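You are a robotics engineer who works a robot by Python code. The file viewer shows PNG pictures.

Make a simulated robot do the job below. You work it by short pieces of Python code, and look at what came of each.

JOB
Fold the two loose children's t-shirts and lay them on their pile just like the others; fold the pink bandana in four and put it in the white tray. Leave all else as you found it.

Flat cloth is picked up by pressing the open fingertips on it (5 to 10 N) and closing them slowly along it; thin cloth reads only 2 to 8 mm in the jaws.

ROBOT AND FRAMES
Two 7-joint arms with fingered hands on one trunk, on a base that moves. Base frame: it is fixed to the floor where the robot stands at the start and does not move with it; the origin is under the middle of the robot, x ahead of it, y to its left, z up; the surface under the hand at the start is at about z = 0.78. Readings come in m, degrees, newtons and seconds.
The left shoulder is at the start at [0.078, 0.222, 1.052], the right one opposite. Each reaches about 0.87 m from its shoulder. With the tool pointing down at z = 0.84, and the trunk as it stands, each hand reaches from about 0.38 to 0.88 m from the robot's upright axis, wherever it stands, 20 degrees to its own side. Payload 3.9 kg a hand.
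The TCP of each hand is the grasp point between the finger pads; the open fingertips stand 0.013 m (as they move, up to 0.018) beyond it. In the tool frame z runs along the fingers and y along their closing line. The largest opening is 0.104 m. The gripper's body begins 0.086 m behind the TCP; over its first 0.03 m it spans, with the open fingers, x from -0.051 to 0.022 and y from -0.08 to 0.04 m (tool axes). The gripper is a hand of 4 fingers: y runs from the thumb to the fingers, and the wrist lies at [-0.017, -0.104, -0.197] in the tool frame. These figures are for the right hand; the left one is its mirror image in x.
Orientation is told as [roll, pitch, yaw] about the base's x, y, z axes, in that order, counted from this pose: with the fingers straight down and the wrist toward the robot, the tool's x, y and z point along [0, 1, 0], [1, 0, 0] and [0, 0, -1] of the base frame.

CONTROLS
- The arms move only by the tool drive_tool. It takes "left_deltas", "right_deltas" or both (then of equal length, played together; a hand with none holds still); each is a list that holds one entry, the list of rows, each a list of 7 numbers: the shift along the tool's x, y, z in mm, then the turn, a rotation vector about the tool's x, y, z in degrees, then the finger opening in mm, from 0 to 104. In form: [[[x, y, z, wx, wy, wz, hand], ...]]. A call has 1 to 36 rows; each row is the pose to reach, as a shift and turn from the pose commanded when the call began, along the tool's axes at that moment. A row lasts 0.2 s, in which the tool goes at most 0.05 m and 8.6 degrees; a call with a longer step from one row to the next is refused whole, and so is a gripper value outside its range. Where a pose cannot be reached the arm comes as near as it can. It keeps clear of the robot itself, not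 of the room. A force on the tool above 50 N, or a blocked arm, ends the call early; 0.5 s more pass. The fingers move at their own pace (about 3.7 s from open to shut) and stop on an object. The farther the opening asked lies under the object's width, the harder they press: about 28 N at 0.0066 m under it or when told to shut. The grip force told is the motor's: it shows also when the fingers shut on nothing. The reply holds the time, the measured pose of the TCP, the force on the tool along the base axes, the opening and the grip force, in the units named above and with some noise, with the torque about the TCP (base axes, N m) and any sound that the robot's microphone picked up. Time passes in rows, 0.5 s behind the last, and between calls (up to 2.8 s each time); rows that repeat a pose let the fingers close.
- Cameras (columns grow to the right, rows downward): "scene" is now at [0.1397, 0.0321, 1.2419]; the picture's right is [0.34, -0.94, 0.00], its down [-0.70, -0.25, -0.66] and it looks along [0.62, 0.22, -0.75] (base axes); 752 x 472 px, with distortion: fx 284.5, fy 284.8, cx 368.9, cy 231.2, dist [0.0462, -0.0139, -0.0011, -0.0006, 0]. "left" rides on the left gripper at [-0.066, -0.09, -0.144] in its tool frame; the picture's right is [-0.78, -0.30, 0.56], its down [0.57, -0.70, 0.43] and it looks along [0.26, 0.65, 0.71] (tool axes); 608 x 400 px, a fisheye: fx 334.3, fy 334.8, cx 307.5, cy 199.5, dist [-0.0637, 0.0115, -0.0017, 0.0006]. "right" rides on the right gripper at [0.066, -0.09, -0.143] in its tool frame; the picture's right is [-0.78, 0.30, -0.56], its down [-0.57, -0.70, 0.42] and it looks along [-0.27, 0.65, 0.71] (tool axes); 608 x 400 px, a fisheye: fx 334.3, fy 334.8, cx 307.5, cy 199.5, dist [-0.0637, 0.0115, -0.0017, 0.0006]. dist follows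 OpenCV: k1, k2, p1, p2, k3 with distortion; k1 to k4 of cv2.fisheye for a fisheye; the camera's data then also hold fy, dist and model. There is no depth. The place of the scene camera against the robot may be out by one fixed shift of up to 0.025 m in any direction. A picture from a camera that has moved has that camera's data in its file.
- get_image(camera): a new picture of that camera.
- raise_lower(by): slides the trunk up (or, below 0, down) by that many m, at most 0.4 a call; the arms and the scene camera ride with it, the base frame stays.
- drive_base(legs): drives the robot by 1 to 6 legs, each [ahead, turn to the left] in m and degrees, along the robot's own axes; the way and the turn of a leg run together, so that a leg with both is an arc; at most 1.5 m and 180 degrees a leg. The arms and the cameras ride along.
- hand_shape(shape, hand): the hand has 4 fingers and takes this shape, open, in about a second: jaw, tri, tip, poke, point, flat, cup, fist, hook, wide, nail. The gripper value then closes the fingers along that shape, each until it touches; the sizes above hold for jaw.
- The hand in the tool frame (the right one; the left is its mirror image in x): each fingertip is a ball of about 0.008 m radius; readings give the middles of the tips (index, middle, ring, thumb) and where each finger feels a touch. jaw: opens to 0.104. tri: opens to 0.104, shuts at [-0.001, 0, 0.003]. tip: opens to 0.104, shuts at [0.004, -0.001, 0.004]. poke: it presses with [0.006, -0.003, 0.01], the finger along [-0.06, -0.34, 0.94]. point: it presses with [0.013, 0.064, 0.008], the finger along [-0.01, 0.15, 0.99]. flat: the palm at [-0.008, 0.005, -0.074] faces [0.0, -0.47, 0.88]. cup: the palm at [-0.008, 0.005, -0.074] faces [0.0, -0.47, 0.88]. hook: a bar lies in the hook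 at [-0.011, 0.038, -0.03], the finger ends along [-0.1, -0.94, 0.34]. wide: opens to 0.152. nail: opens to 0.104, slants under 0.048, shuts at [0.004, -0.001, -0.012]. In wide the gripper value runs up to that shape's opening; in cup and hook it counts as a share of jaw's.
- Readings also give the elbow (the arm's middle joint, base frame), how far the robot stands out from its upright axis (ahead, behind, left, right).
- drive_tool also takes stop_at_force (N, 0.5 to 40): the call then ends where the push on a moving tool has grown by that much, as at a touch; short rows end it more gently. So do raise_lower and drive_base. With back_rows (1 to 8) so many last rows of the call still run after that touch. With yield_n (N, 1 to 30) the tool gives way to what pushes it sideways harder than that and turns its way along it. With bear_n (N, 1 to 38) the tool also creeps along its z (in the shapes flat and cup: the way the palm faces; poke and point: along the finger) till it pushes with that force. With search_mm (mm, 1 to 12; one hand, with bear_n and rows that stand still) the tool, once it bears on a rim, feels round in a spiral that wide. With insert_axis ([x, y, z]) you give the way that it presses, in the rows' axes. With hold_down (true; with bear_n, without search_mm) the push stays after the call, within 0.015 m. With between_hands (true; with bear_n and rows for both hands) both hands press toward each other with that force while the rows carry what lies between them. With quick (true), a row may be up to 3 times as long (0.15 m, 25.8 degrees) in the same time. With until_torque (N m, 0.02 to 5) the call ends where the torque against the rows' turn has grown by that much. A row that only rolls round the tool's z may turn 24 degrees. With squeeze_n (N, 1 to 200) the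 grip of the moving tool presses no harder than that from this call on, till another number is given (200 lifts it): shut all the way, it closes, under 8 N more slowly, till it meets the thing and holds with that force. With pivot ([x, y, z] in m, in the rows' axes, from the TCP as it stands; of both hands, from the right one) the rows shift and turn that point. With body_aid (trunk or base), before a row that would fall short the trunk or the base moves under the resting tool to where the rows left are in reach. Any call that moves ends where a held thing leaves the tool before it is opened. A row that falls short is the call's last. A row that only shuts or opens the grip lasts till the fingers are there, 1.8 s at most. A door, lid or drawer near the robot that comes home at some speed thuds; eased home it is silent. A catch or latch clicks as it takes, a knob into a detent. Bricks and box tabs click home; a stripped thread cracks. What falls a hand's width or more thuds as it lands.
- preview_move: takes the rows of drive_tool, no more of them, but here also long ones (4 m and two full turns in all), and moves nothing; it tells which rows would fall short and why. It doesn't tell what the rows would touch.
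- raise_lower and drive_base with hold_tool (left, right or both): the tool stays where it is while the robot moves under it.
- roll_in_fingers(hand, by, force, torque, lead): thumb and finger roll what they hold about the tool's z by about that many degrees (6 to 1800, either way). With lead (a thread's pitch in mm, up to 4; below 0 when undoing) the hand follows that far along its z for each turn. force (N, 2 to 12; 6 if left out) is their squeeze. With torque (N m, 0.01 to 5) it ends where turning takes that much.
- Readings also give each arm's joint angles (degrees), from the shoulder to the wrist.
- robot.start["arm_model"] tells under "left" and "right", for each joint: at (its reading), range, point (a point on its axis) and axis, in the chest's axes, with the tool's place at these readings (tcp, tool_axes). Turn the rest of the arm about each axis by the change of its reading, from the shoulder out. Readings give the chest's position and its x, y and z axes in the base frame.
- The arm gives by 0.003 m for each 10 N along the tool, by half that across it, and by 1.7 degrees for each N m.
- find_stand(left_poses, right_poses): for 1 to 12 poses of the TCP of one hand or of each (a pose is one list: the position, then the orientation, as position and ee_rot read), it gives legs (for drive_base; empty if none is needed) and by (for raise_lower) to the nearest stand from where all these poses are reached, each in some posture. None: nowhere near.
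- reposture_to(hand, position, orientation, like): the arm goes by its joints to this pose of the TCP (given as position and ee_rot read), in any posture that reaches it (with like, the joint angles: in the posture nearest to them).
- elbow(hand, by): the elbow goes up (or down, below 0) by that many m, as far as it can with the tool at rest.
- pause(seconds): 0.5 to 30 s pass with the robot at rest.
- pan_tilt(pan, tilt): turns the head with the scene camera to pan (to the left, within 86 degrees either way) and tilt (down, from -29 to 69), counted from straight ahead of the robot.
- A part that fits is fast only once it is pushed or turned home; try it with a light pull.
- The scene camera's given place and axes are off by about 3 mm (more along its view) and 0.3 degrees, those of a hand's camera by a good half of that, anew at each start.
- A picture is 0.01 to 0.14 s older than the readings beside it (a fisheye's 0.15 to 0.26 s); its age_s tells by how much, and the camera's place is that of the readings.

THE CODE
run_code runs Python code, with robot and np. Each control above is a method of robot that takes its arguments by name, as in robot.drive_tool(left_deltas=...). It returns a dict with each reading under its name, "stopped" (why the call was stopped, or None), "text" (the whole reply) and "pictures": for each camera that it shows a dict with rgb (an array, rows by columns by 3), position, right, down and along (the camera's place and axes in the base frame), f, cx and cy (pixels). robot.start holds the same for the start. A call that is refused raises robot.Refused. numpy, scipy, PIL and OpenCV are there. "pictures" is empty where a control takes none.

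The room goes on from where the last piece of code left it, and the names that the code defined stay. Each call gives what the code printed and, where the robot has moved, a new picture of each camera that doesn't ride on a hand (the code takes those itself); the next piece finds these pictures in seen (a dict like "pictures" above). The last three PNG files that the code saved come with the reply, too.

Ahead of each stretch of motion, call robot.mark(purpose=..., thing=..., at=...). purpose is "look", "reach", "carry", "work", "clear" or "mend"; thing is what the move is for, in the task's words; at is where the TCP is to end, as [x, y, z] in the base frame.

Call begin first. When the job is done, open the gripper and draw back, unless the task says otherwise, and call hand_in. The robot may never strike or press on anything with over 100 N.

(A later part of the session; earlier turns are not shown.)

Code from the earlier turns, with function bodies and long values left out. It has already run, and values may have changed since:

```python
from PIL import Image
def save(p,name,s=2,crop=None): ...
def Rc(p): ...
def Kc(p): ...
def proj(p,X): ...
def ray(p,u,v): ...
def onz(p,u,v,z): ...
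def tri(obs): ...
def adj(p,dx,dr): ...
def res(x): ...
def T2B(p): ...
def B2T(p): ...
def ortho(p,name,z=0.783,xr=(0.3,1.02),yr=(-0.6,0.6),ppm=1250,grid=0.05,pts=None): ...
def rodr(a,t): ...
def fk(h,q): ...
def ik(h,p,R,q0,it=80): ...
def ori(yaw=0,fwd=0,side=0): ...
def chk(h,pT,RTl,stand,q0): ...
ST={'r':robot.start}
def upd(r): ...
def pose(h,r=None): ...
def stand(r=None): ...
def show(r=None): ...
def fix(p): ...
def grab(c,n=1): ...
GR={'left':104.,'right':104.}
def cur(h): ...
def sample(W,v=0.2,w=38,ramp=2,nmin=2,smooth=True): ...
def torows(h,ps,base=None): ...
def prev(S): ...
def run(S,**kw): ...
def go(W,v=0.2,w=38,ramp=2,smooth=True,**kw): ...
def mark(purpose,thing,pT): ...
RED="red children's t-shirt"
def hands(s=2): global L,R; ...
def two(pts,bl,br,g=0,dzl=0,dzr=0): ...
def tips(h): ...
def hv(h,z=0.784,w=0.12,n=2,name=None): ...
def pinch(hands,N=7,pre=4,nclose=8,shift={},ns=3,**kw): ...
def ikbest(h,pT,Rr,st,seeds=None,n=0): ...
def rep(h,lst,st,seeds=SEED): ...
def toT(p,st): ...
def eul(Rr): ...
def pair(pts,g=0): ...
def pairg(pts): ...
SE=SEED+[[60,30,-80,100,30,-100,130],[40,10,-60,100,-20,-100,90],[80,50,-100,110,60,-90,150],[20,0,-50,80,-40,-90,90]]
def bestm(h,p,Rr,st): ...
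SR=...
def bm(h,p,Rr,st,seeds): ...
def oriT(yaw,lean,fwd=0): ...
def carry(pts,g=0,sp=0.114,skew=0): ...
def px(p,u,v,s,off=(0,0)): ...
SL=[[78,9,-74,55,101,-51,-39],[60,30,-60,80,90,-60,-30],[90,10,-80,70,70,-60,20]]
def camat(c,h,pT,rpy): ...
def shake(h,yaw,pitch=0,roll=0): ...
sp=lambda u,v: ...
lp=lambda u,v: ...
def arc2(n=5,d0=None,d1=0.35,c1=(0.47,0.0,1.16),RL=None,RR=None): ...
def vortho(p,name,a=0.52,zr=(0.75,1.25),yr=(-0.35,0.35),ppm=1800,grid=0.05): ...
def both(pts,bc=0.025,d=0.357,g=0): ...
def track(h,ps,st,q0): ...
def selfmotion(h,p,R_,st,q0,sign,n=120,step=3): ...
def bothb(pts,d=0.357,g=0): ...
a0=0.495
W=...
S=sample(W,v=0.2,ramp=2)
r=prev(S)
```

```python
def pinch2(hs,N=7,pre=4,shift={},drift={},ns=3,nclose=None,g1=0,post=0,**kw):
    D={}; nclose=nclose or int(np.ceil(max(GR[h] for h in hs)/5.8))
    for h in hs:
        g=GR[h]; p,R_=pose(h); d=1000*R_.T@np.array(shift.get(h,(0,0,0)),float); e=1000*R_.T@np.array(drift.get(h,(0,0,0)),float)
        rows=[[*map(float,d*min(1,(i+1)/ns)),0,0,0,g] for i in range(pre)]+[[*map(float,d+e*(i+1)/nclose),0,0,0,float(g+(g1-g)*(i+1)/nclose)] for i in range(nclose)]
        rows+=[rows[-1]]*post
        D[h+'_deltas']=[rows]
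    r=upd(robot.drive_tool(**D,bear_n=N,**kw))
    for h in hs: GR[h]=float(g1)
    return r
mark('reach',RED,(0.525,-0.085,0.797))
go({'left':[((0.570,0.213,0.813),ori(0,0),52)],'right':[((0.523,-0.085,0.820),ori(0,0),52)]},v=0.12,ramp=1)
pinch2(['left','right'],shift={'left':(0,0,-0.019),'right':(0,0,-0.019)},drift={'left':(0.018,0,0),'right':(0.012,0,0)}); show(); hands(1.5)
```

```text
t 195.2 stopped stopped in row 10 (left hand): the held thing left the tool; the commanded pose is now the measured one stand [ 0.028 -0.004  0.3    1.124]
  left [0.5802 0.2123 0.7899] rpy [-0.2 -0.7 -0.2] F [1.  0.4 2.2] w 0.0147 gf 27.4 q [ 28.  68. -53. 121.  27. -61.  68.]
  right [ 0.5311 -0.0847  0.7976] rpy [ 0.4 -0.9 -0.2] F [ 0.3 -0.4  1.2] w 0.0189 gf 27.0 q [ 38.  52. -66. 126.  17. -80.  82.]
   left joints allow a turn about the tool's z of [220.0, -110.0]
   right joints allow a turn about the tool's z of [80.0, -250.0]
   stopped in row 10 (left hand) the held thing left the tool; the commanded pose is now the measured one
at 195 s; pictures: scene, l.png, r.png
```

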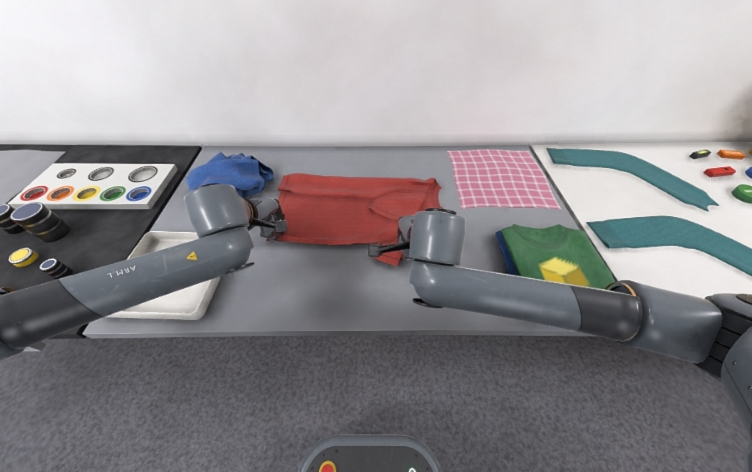

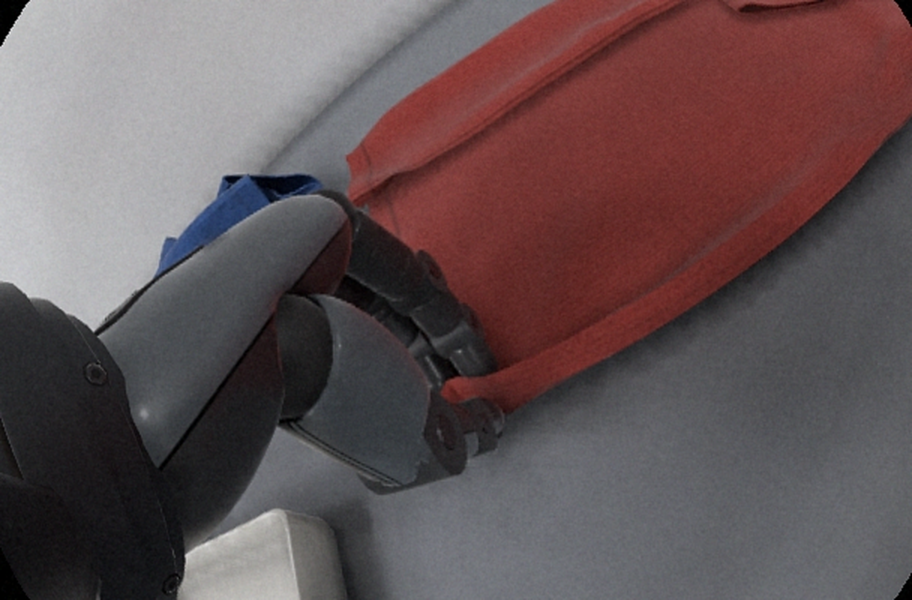

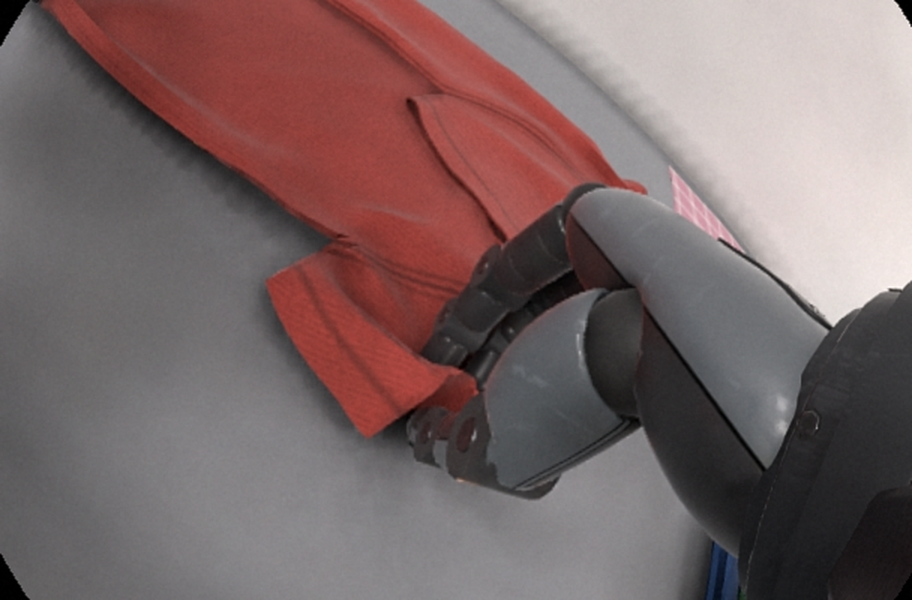

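```python
D={h+'_deltas':[[[0,0,0,0,0,0,0]]*2] for h in ['left','right']}
upd(robot.drive_tool(**D,bear_n=5)); GR['left']=GR['right']=0.; show(); hands(1.5)
p=grab('scene',3); ortho(p,'o.png',z=0.785,xr=(0.42,0.9),yr=(-0.3,0.3),ppm=1900);
```

```text
t 197.8 stopped None stand [ 0.027 -0.004  0.3    1.124]
  left [0.5808 0.2121 0.7907] rpy [-0.3 -0.8 -0.2] F [-0.1  0.9  5.2] w 0.0038 gf 27.8 q [ 28.  68. -53. 121.  27. -61.  68.]
  right [ 0.531  -0.0845  0.7983] rpy [ 0.3 -0.9 -0.2] F [0.7 0.1 5.1] w 0.0 gf 28.6 q [ 38.  52. -66. 126.  17. -80.  82.]
   left_mean force [-0.56, 0.86, 5.33]
   right_mean force [0.76, 0.36, 4.99]
   left joints allow a turn about the tool's z of [220.0, -110.0]
   right joints allow a turn about the tool's z of [80.0, -250.0]
at 198 s; pictures: scene, l.png, r.png, o.png
```

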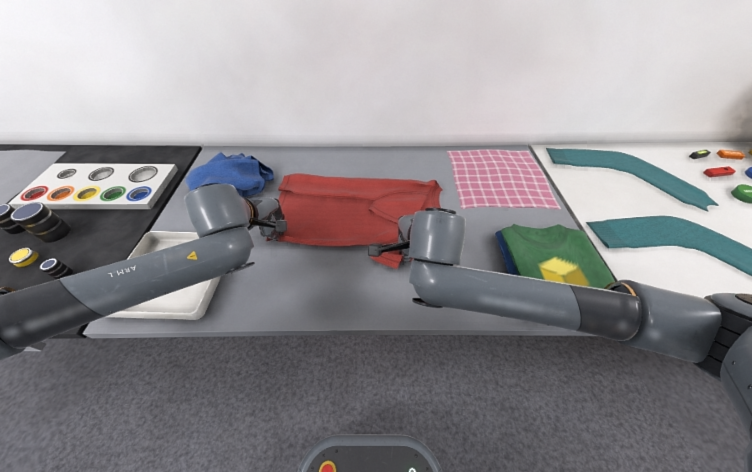

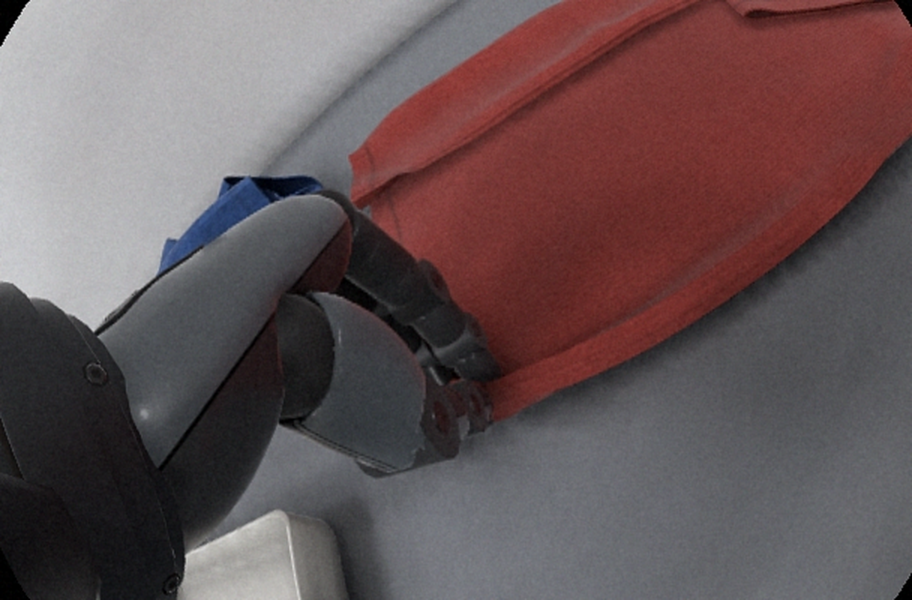

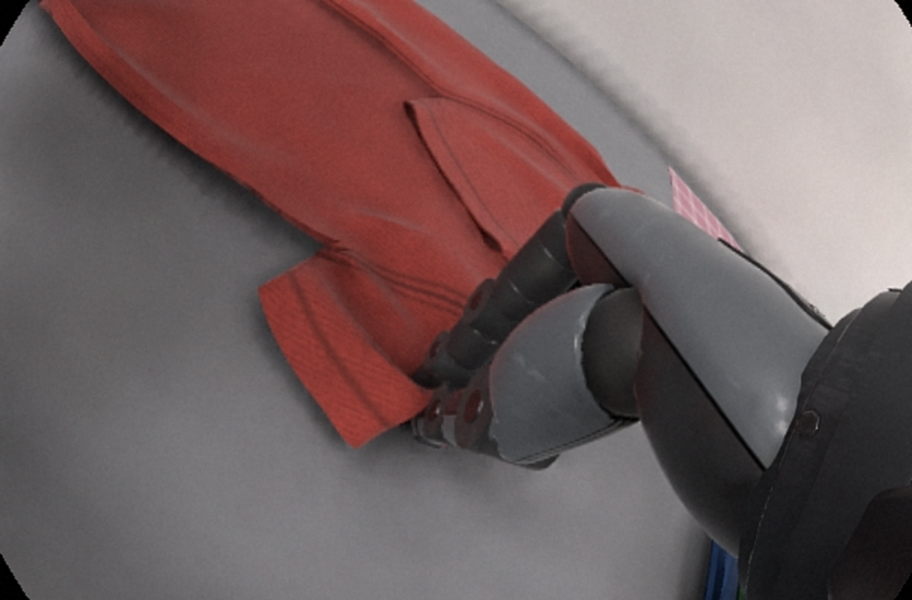

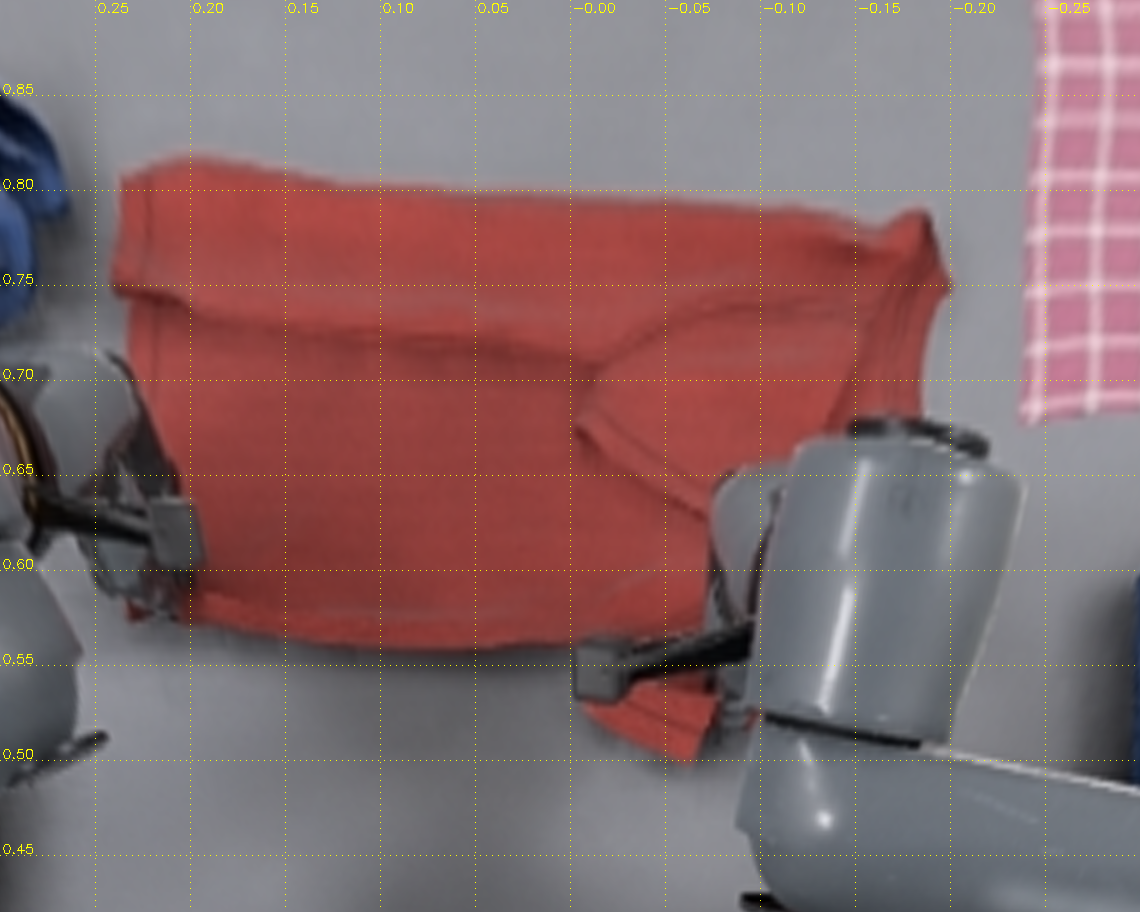

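```python
W={'left':[((0.586,0.212,0.815),ori(0,-3),0),((0.622,0.213,0.835),ori(0,-14),0),((0.668,0.213,0.814),ori(0,-25),0)],
   'right':[((0.542,-0.085,0.838),ori(0,-3),0),((0.605,-0.087,0.872),ori(0,-14),0),((0.684,-0.088,0.824),ori(0,-25),0)]}
S=sample(W,v=0.09,ramp=2); r=prev(S)
if 'every row' in r['text']:
    mark('work',RED,W['right'][-1][0]); run(S); show()
    p=grab('scene',3); ortho(p,'o.png',z=0.79,xr=(0.42,0.9),yr=(-0.3,0.3),ppm=1900); hands(1.5)
```

```text
13 rows; every row is in reach
left fingertips at the last pose, as now bent (base frame): [[0.579, 0.403, 0.803], [0.575, 0.422, 0.803], [0.567, 0.439, 0.807], [0.567, 0.408, 0.81]]
right fingertips at the last pose, as now bent (base frame): [[0.678, 0.133, 0.815], [0.684, 0.116, 0.814], [0.688, 0.098, 0.819], [0.67, 0.121, 0.821]]
t 201.5 stopped None stand [ 0.029 -0.004  0.3    1.124]
  left [0.6675 0.2145 0.8093] rpy [ 0.1 25.6  0. ] F [ 0.2  0.3 -0.1] w 0.0035 gf 28.1 q [ 55.  48. -54.  82.  64. -80.  40.]
  right [ 0.684  -0.089   0.8205] rpy [ 0.2 25.   0.2] F [-0.5  0.3  0.2] w 0.0 gf 28.1 q [ 63.  31. -57.  73.  59. -83.  49.]
   left joints allow a turn about the tool's z of [70.0, -80.0]
   right joints allow a turn about the tool's z of [60.0, -60.0]
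at 202 s; pictures: scene, o.png, l.png, r.png
```

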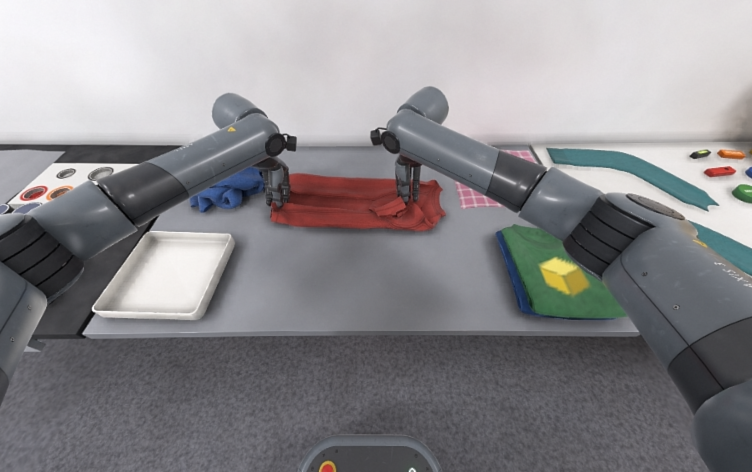

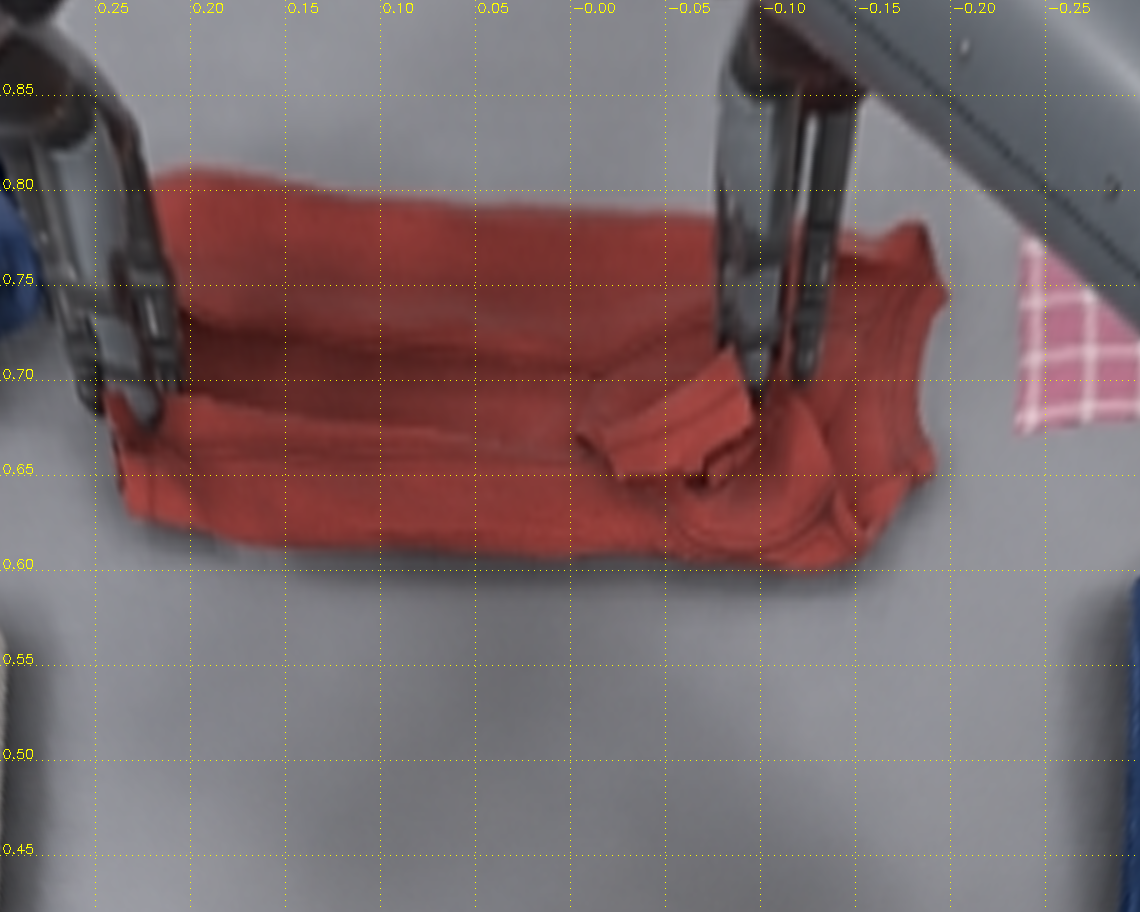

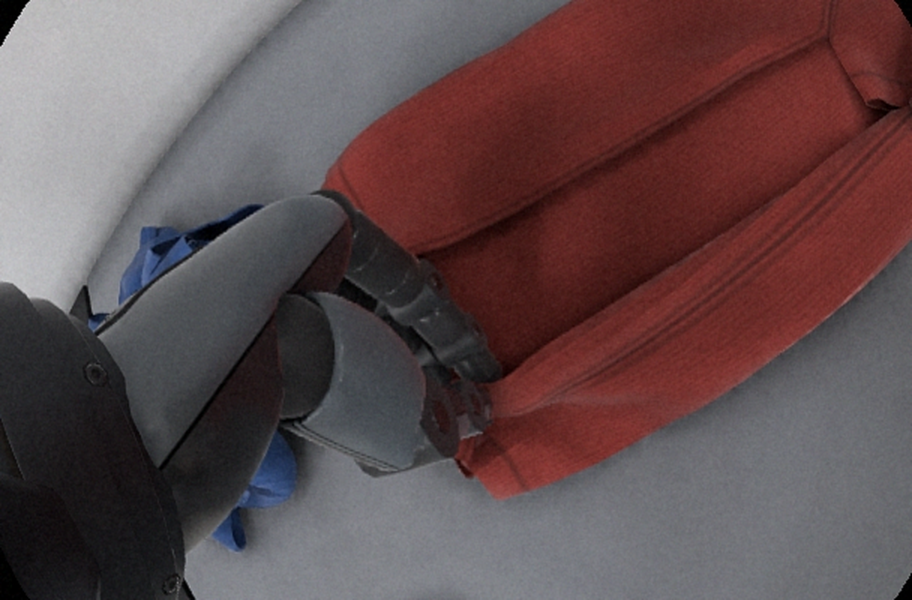

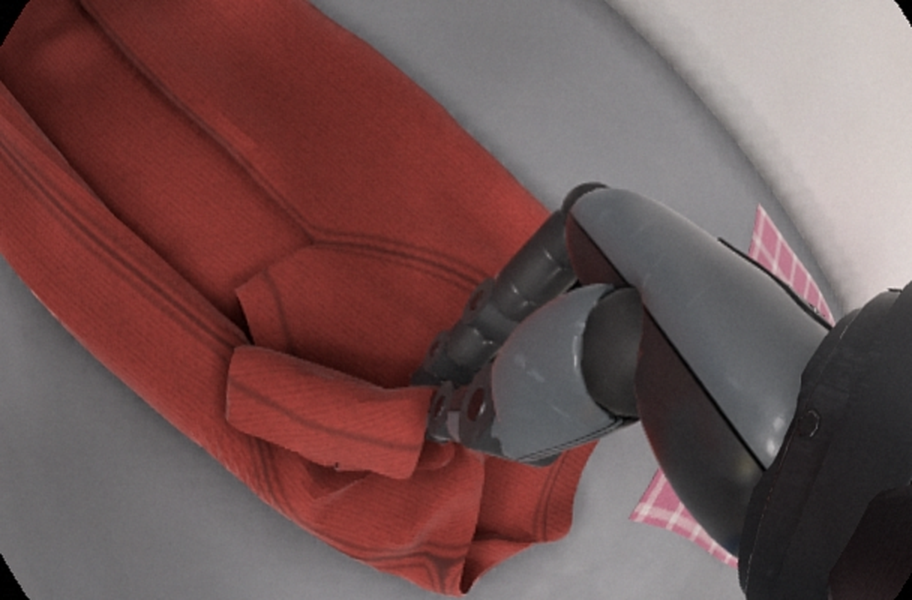

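```python
W={'left':[((0.674,0.214,0.806),ori(0,-20),0),((0.676,0.214,0.804),ori(0,-6),30),((0.71,0.212,0.805),ori(0,0),34),((0.735,0.21,0.84),ori(0,0),36)],
   'right':[((0.700,-0.090,0.818),ori(0,-20),0),((0.704,-0.090,0.817),ori(0,-6),30),((0.73,-0.088,0.820),ori(0,0),34),((0.735,-0.085,0.865),ori(0,0),36)]}
S=sample(W,v=0.08,ramp=1); r=prev(S)
if 'every row' in r['text']:
    mark('work',RED,W['right'][-1][0]); run(S); show()
    p=grab('scene',3); ortho(p,'o.png',z=0.79,xr=(0.42,0.9),yr=(-0.3,0.3),ppm=1900); hands(1.5)
```

```text
12 rows; every row is in reach
left fingertips at the last pose, as now bent (base frame): [[0.647, 0.42, 0.837], [0.643, 0.438, 0.839], [0.632, 0.455, 0.841], [0.633, 0.425, 0.84]]
right fingertips at the last pose, as now bent (base frame): [[0.727, 0.153, 0.86], [0.735, 0.136, 0.86], [0.736, 0.117, 0.864], [0.721, 0.141, 0.862]]
t 205.4 stopped None stand [ 0.029 -0.004  0.3    1.124]
  left [0.7353 0.2102 0.8407] rpy [ 0.1 -0.1 -0.1] F [ 0.4  0.5 -0.4] w 0.0365 gf 0.0 q [ 51.  52. -55.  88.  43. -61.  50.]
  right [ 0.7354 -0.0837  0.8648] rpy [-0.2  0.4  0. ] F [-0.3 -0.3 -0.3] w 0.0346 gf 0.0 q [ 60.  36. -59.  84.  38. -71.  60.]
   left joints allow a turn about the tool's z of [80.0, -100.0]
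   right joints allow a turn about the tool's z of [80.0, -90.0]
at 205 s; pictures: scene, o.png, l.png, r.png
```

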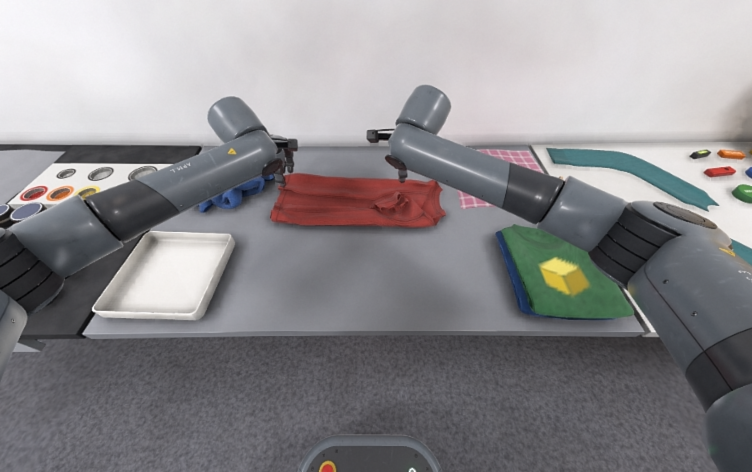

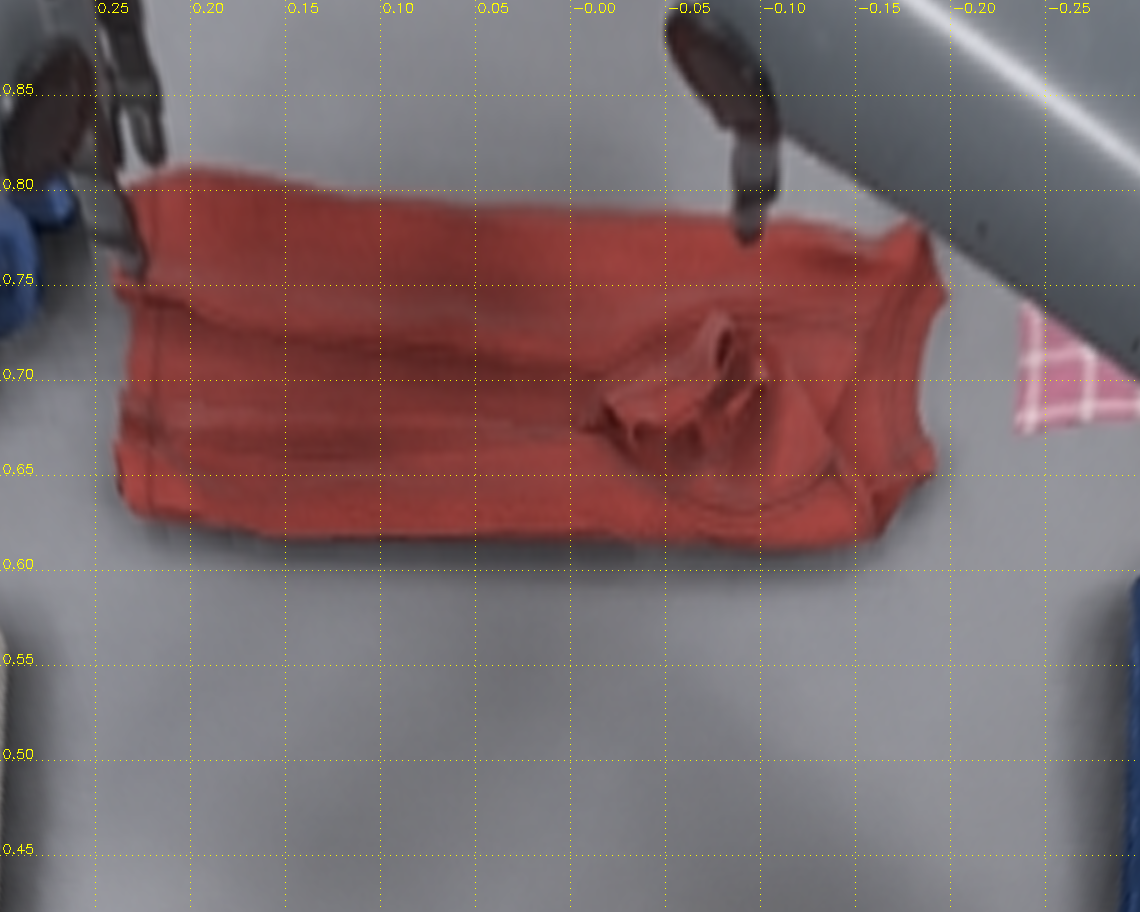

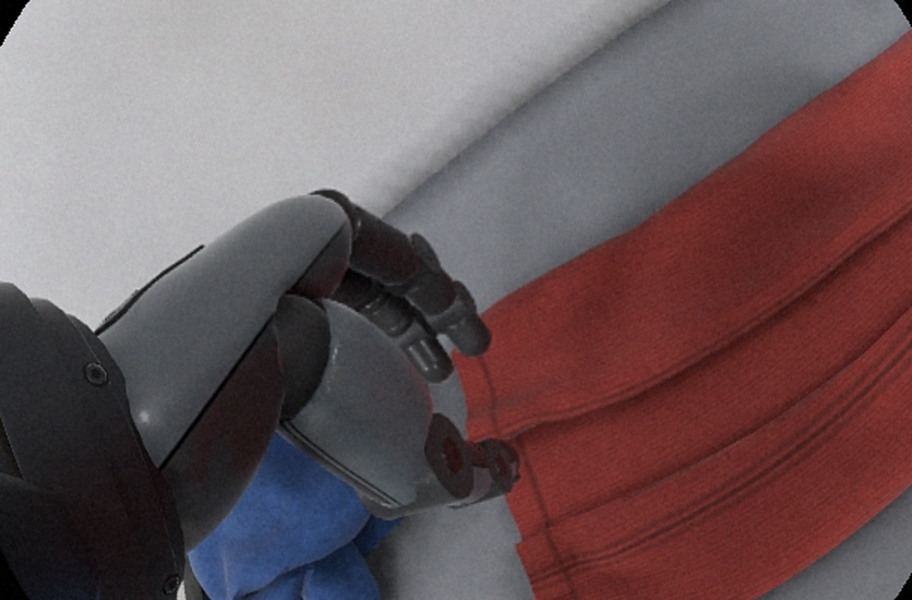

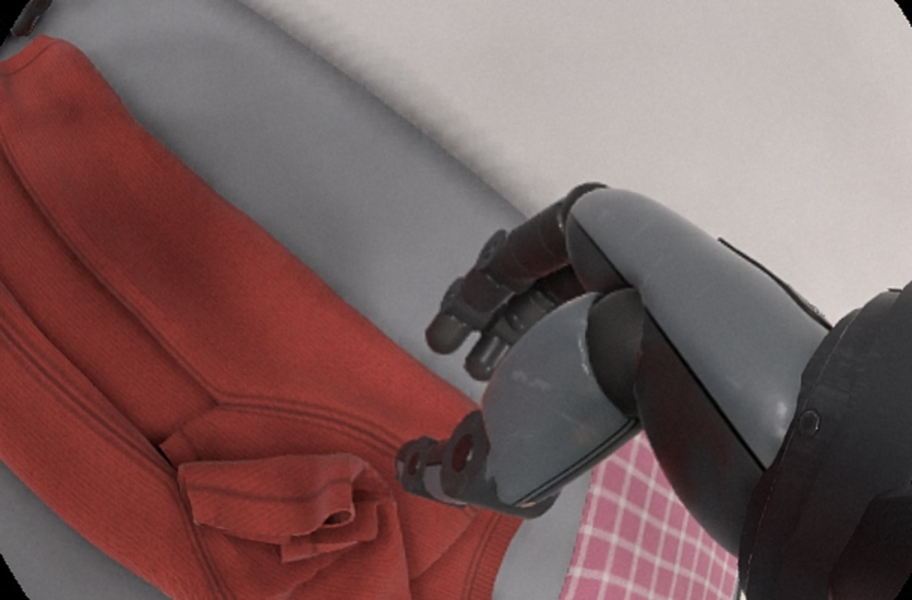

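```python
p=grab('scene',4); Rr=grab('right',3); Ll=grab('left',3)
save(p,'s.png',8,crop=(350,170,460,240)); save(Rr,'r.png',4,crop=(80,240,380,400))
ims=[]
for z in [0.795,0.805,0.815]:
    a_=ortho(p,'t.png',z=z,xr=(0.6,0.76),yr=(-0.16,0.03),ppm=2600,grid=0.02); b_=ortho(Rr,'t.png',z=z,xr=(0.6,0.76),yr=(-0.16,0.03),ppm=2600,grid=0.02); ims.append(np.vstack([a_,b_]))
Image.fromarray(np.hstack(ims)).save('o.png')
```

```text
at 205 s; pictures: r.png, t.png, o.png
```

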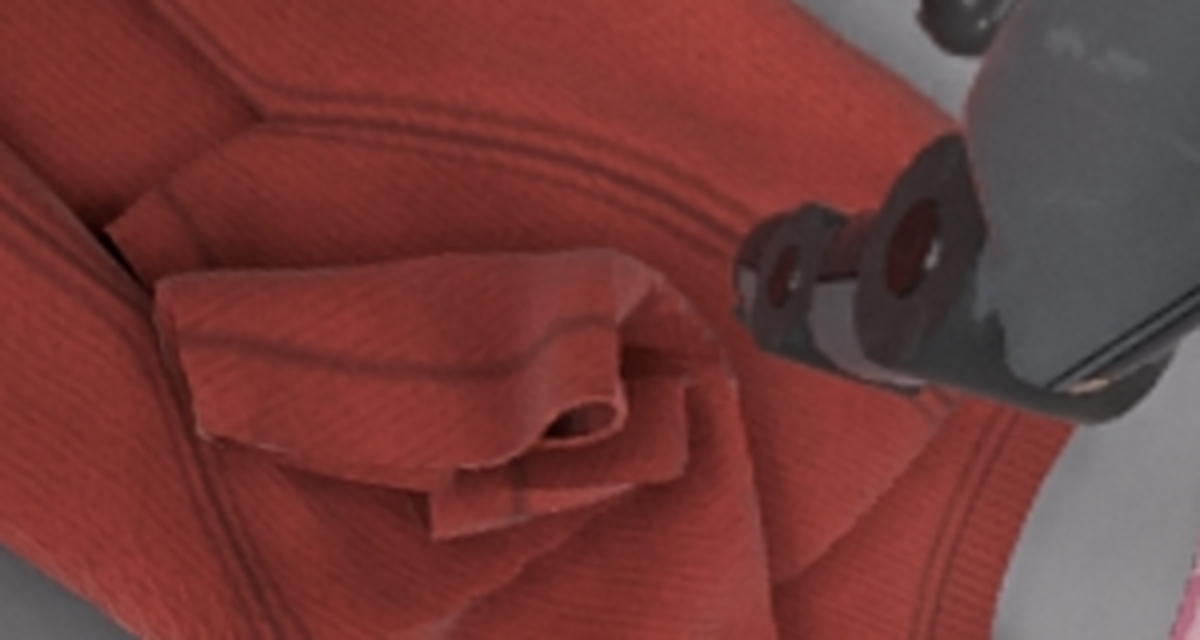

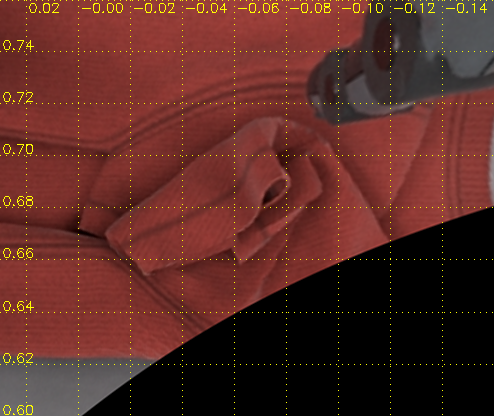

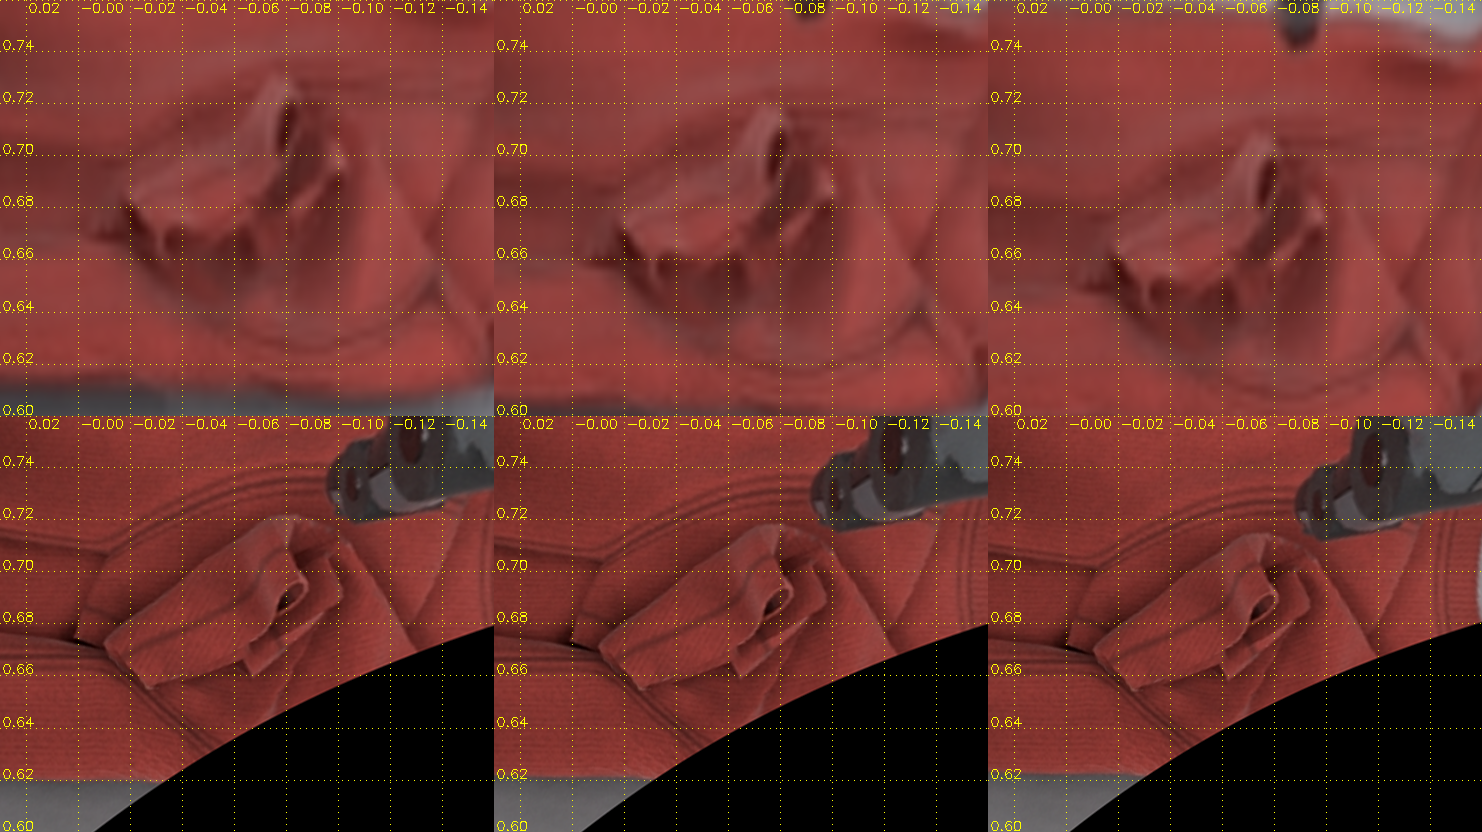

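```python
print(ST['r']['text']); print(); print(robot.start['text'][:3000])
p=grab('scene',2)
for z in [0.1,0.2,0.3,0.4,0.5]: print(z,B2T(onz(p,371,435,z)))
print(B2T(p['position']))
```

```text
t: 205.4
left_position: [0.6358, 0.4249, 0.8407]
left_ee_rot: [0.1, -0.1, 17.7]
left_contact_force: [0.2, 0.6, -0.4]
left_torque: [-0.08, 0.01, -0.04]
left_grip_width: 0.0365
left_grip_force: 0.0
left_shape: jaw
left_fingertips: [[-0.0088, 0.0266, 0.0033], [0.0107, 0.0265, 0.0037], [0.0318, 0.0261, -0.0009], [0.0, -0.0259, 0.0037]]
left_joint angles: [51.4, 51.6, -54.9, 88.4, 43.3, -60.8, 50.3]
left_elbow: [0.1861, 0.475, 1.0371]
right_position: [0.7258, 0.1451, 0.8648]
right_ee_rot: [-0.2, 0.4, 17.8]
right_contact_force: [-0.2, -0.4, -0.3]
right_torque: [0.09, -0.03, 0.01]
right_grip_width: 0.0346
right_grip_force: 0.0
right_shape: jaw
right_fingertips: [[0.0097, 0.0268, 0.0039], [-0.0109, 0.0263, 0.004], [-0.0319, 0.0258, 0.0007], [-0.0011, -0.0264, 0.0033]]
right_joint angles: [60.3, 36.4, -59.1, 84.1, 38.2, -70.6, 59.5]
right_elbow: [0.4511, -0.2009, 1.0351]
left joints allow a turn about the tool's z of: [80.0, -100.0]
right joints allow a turn about the tool's z of: [80.0, -90.0]
trunk travel left (down, up): [-0.577, 0.363]
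robot x, y, heading: [0.0275, 0.0043, 18.1]
stands out: [0.77, 0.24, 0.48, 0.4]
chest position: [0.0289, 0.0048, 1.1245]
chest axes: [[0.9522, 0.3056, -0.0003], [-0.3056, 0.9522, -0.0001], [0.0002, 0.0001, 1.0]]
head pan, tilt: [0.0, 50.0]

t: 0.0
left_position: [0.5004, 0.2852, 0.9837]
left_ee_rot: [-0.1, 0.4, 0.1]
left_contact_force: [0.0, 0.0, 0.0]
left_torque: [0.0, 0.0, 0.0]
left_grip_width: 0.1037
left_grip_force: 0.2
left_shape: jaw
left_fingertips: [[-0.0121, 0.059, 0.0031], [0.0107, 0.0607, 0.0041], [0.0349, 0.0602, 0.0001], [0.0004, -0.0595, 0.0012]]
left_joint angles: [24.1, 67.0, 2.9, 134.2, 63.7, -99.3, 45.5]
left_elbow: [0.1809, 0.4811, 0.9672]
right_position: [0.5927, -0.0786, 0.9737]
right_ee_rot: [0.2, 0.0, -0.5]
right_contact_force: [0.0, 0.0, 0.0]
right_torque: [0.0, 0.0, 0.0]
right_grip_width: 0.1037
right_grip_force: 0.0
right_shape: jaw
right_fingertips: [[0.012, 0.0589, 0.0027], [-0.0115, 0.0603, 0.0045], [-0.0352, 0.0585, -0.0001], [0.0001, -0.0602, 0.0013]]
right_joint angles: [73.9, 53.8, -43.7, 96.9, -119.9, 90.8, -128.9]
right_elbow: [0.3309, -0.3822, 1.0651]
trunk travel left (down, up): [-0.503, 0.437]
robot x, y, heading: [0.0007, 0.0004, -0.1]
stands out: [0.67, 0.24, 0.56, 0.46]
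chest position: [0.0, 0.0001, 1.0502]
chest axes: [[1.0, 0.0, -0.0002], [0.0, 1.0, -0.0001], [0.0002, 0.0001, 1.0]]
head pan, tilt: [19.7, 48.4]
0.1 [ 0.27   -0.0116  0.1   ]
0.2 [ 0.2616 -0.0111  0.2   ]
0.3 [ 0.2532 -0.0107  0.3   ]
0.4 [ 0.2447 -0.0102  0.4   ]
0.5 [ 0.2363 -0.0097  0.5   ]
[ 0.1688 -0.006   1.302 ]
at 205 s; pictures: none, as the robot has not moved
```

```python
Rs_=ori(35,-16,-11)
W={'right':[((0.64,-0.072,0.858),ori(30,-13,-9),12),((0.622,-0.070,0.835),Rs_,12),((0.627,-0.067,0.821),Rs_,12),((0.698,-0.018,0.819),Rs_,12),((0.70,-0.02,0.865),ori(45,-8,-6),24)]}
S=sample(W,v=[0.18,0.1,0.07,0.08,0.12],ramp=1); r=prev(S)
if 'every row' in r['text']:
    mark('work',RED,(0.698,-0.018,0.819)); run(S); show()
    p=grab('scene',3); ortho(p,'o.png',z=0.79,xr=(0.42,0.9),yr=(-0.3,0.3),ppm=1900); hands(1.5)
```

```text
15 rows; every row is in reach
right fingertips at the last pose, as now bent (base frame): [[0.676, 0.221, 0.857], [0.694, 0.212, 0.856], [0.713, 0.202, 0.859], [0.66, 0.171, 0.867]]
t 208.8 stopped None stand [ 0.029 -0.004  0.3    1.125]
  left [0.7352 0.2101 0.8406] rpy [ 0.1 -0.1 -0.1] F [ 0.2  0.4 -0.5] w 0.0365 gf 0.1 q [ 51.  52. -55.  88.  43. -61.  50.]
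  right [ 0.6996 -0.0202  0.8658] rpy [ 1.4  9.6 44.7] F [-0.3  0.5 -0.1] w 0.0234 gf 0.1 q [ 66.  32. -57.  76.  68. -68.   9.]
   right joints allow a turn about the tool's z of [90.0, -40.0]
at 209 s; pictures: scene, o.png, l.png, r.png
```

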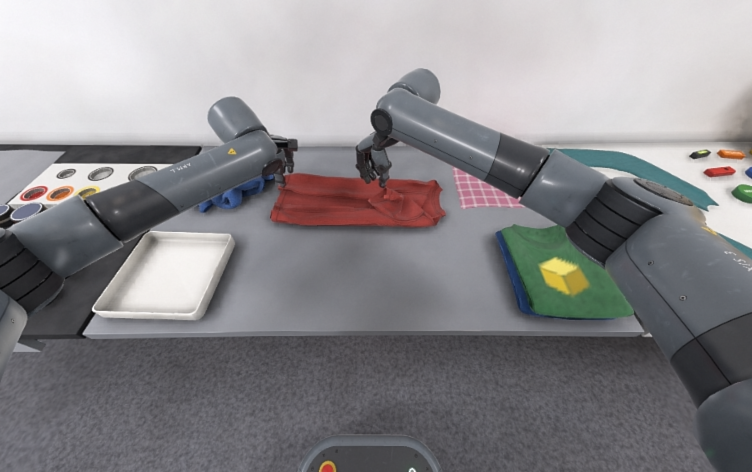

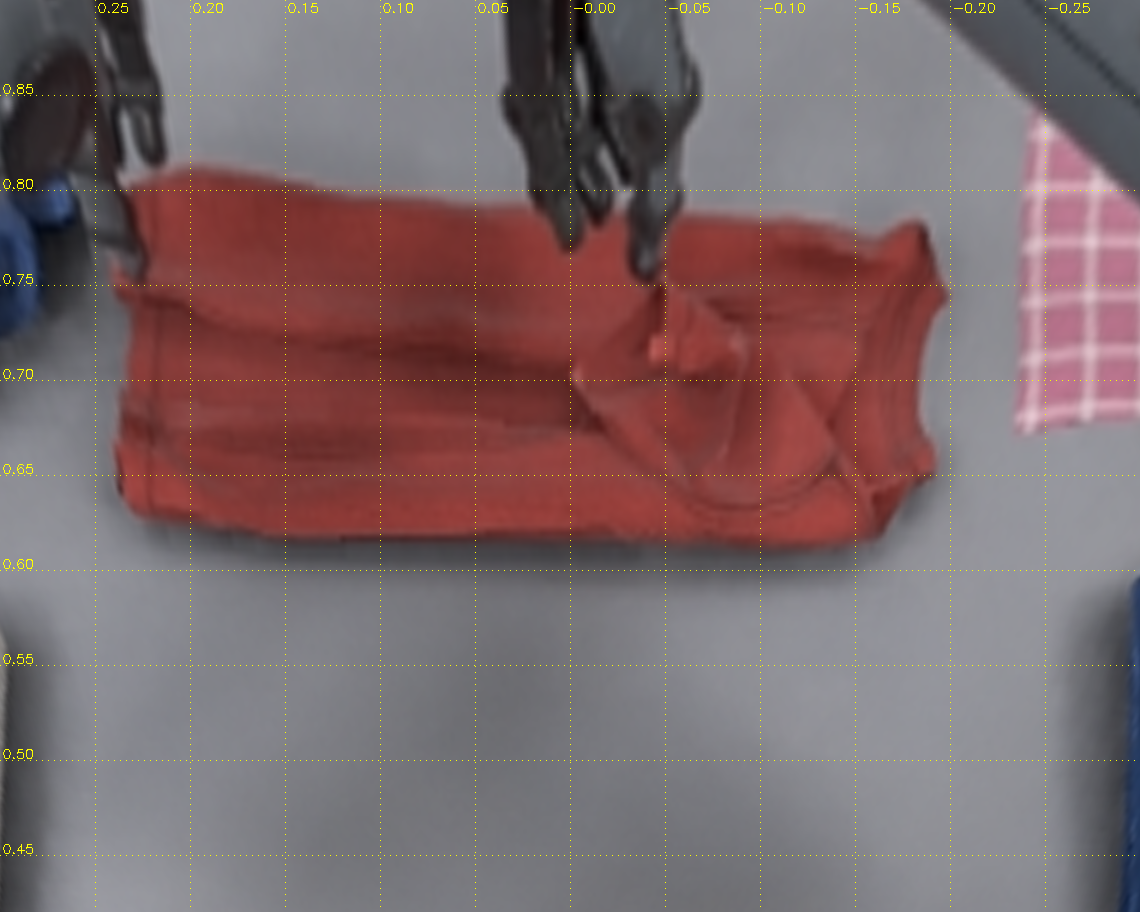

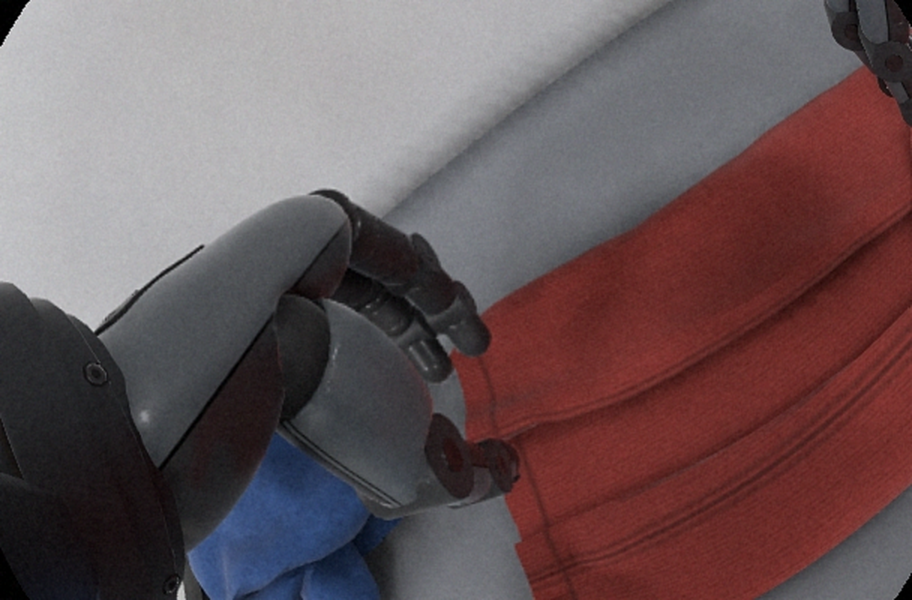

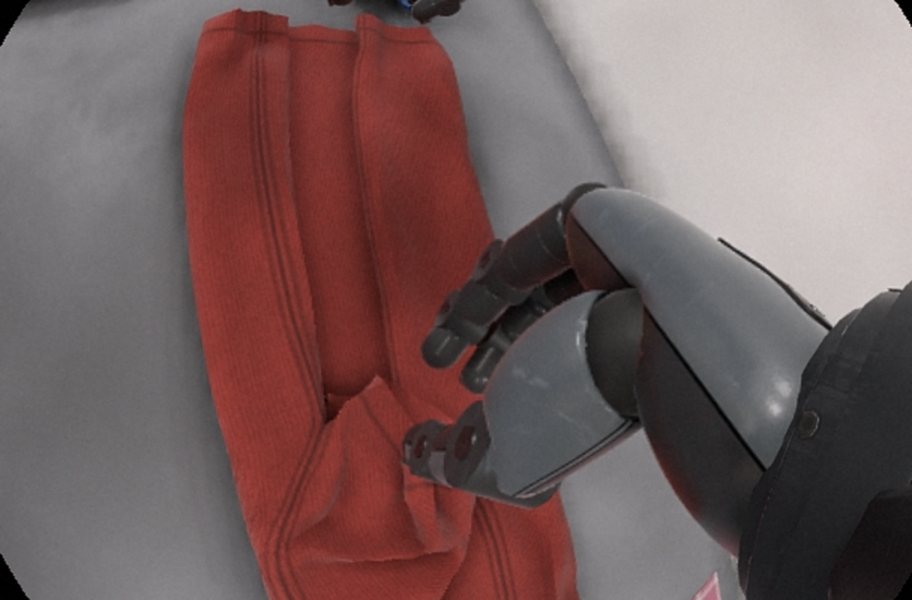

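```python
W={'left':[((0.70,0.06,0.885),ori(-45,0),48),((0.655,-0.165,0.865),ori(-90,0),56)],
   'right':[((0.60,-0.12,0.885),ori(70,0),44),((0.535,-0.16,0.865),ori(90,0),56)]}
S=sample(W,v=0.2,ramp=2); r=prev(S)
st=stand(); s2=(st[0]+0.10,st[1],st[2],st[3])
for h,pp,RR_ in [('left',(0.755,-0.175,0.79),ori(-90)),('left',(0.765,0.03,0.97),ori(-90,0,-10)),('left',(0.775,0.2,0.82),ori(-90,0,-30)),('right',(0.635,-0.16,0.796),ori(90)),('right',(0.645,0.03,0.97),ori(90,0,-10)),('right',(0.655,0.185,0.82),ori(90,0,-30)),('right',(0.655,0.25,0.82),ori(90,0,0))]:
    print(h,pp,bm(h,pp,RR_,s2,SE+SL+SR))
```

```text
14 rows; every row is in reach
left fingertips at the last pose, as now bent (base frame): [[0.674, 0.015, 0.862], [0.693, 0.022, 0.861], [0.713, 0.028, 0.865], [0.667, 0.068, 0.862]]
right fingertips at the last pose, as now bent (base frame): [[0.544, 0.027, 0.861], [0.563, 0.034, 0.861], [0.582, 0.04, 0.864], [0.564, -0.008, 0.862]]
left (0.755, -0.175, 0.79) (20, [80, -3, -67, 29, 105, -58, -56])
left (0.765, 0.03, 0.97) (46, [74, 46, -55, 76, 117, -69, -50])
left (0.775, 0.2, 0.82) (29, [59, 41, -45, 36, 134, -86, -96])
right (0.635, -0.16, 0.796) (35, [25, 49, -26, 109, 84, -79, -49])
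right (0.645, 0.03, 0.97) (40, [102, 50, -88, 104, 118, -55, -22])
right (0.655, 0.185, 0.82) (20, [93, -3, -87, 52, 99, -70, -19])
right (0.655, 0.25, 0.82) (30, [87, 7, -86, 65, 104, -41, -23])
at 209 s; pictures: scene
```

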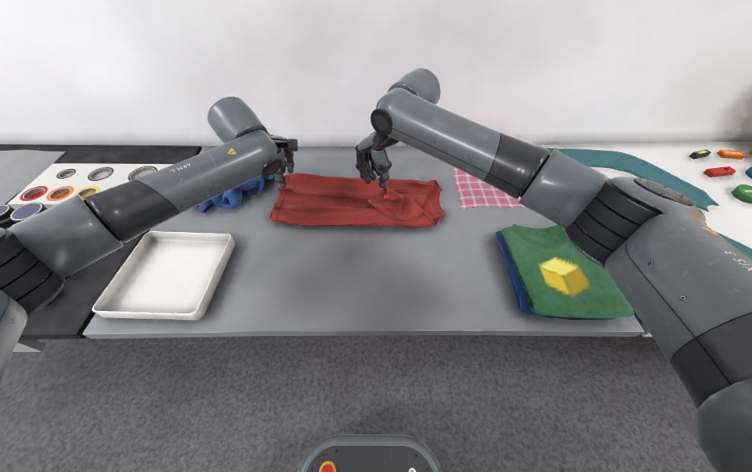

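```python
mark('reach',RED,(0.755,-0.165,0.865)); run(S); upd(robot.drive_base(legs=[[0.10,0]])); show()
p=grab('scene',3); ortho(p,'o.png',z=0.79,xr=(0.42,0.9),yr=(-0.3,0.3),ppm=1900); hv('left',z=0.79,w=0.11); hv('right',z=0.79,w=0.11);
```

```text
t 213.9 stopped None stand [ 0.126 -0.004 -0.2    1.125]
  left [ 0.7537 -0.1653  0.8657] rpy [  0.    0.  -89.9] F [ 0.1  0.6 -0.3] w 0.0541 gf 0.0 q [ 77.   8. -55.  50.  90. -66. -42.]
  right [ 0.6329 -0.1598  0.8662] rpy [ 0.1  0.3 89.7] F [-0.2 -0.2 -0.2] w 0.0547 gf 0.0 q [ 40.  66. -38. 113. 101. -70. -44.]
at 214 s; pictures: scene, o.png, lo.png, ro.png
```

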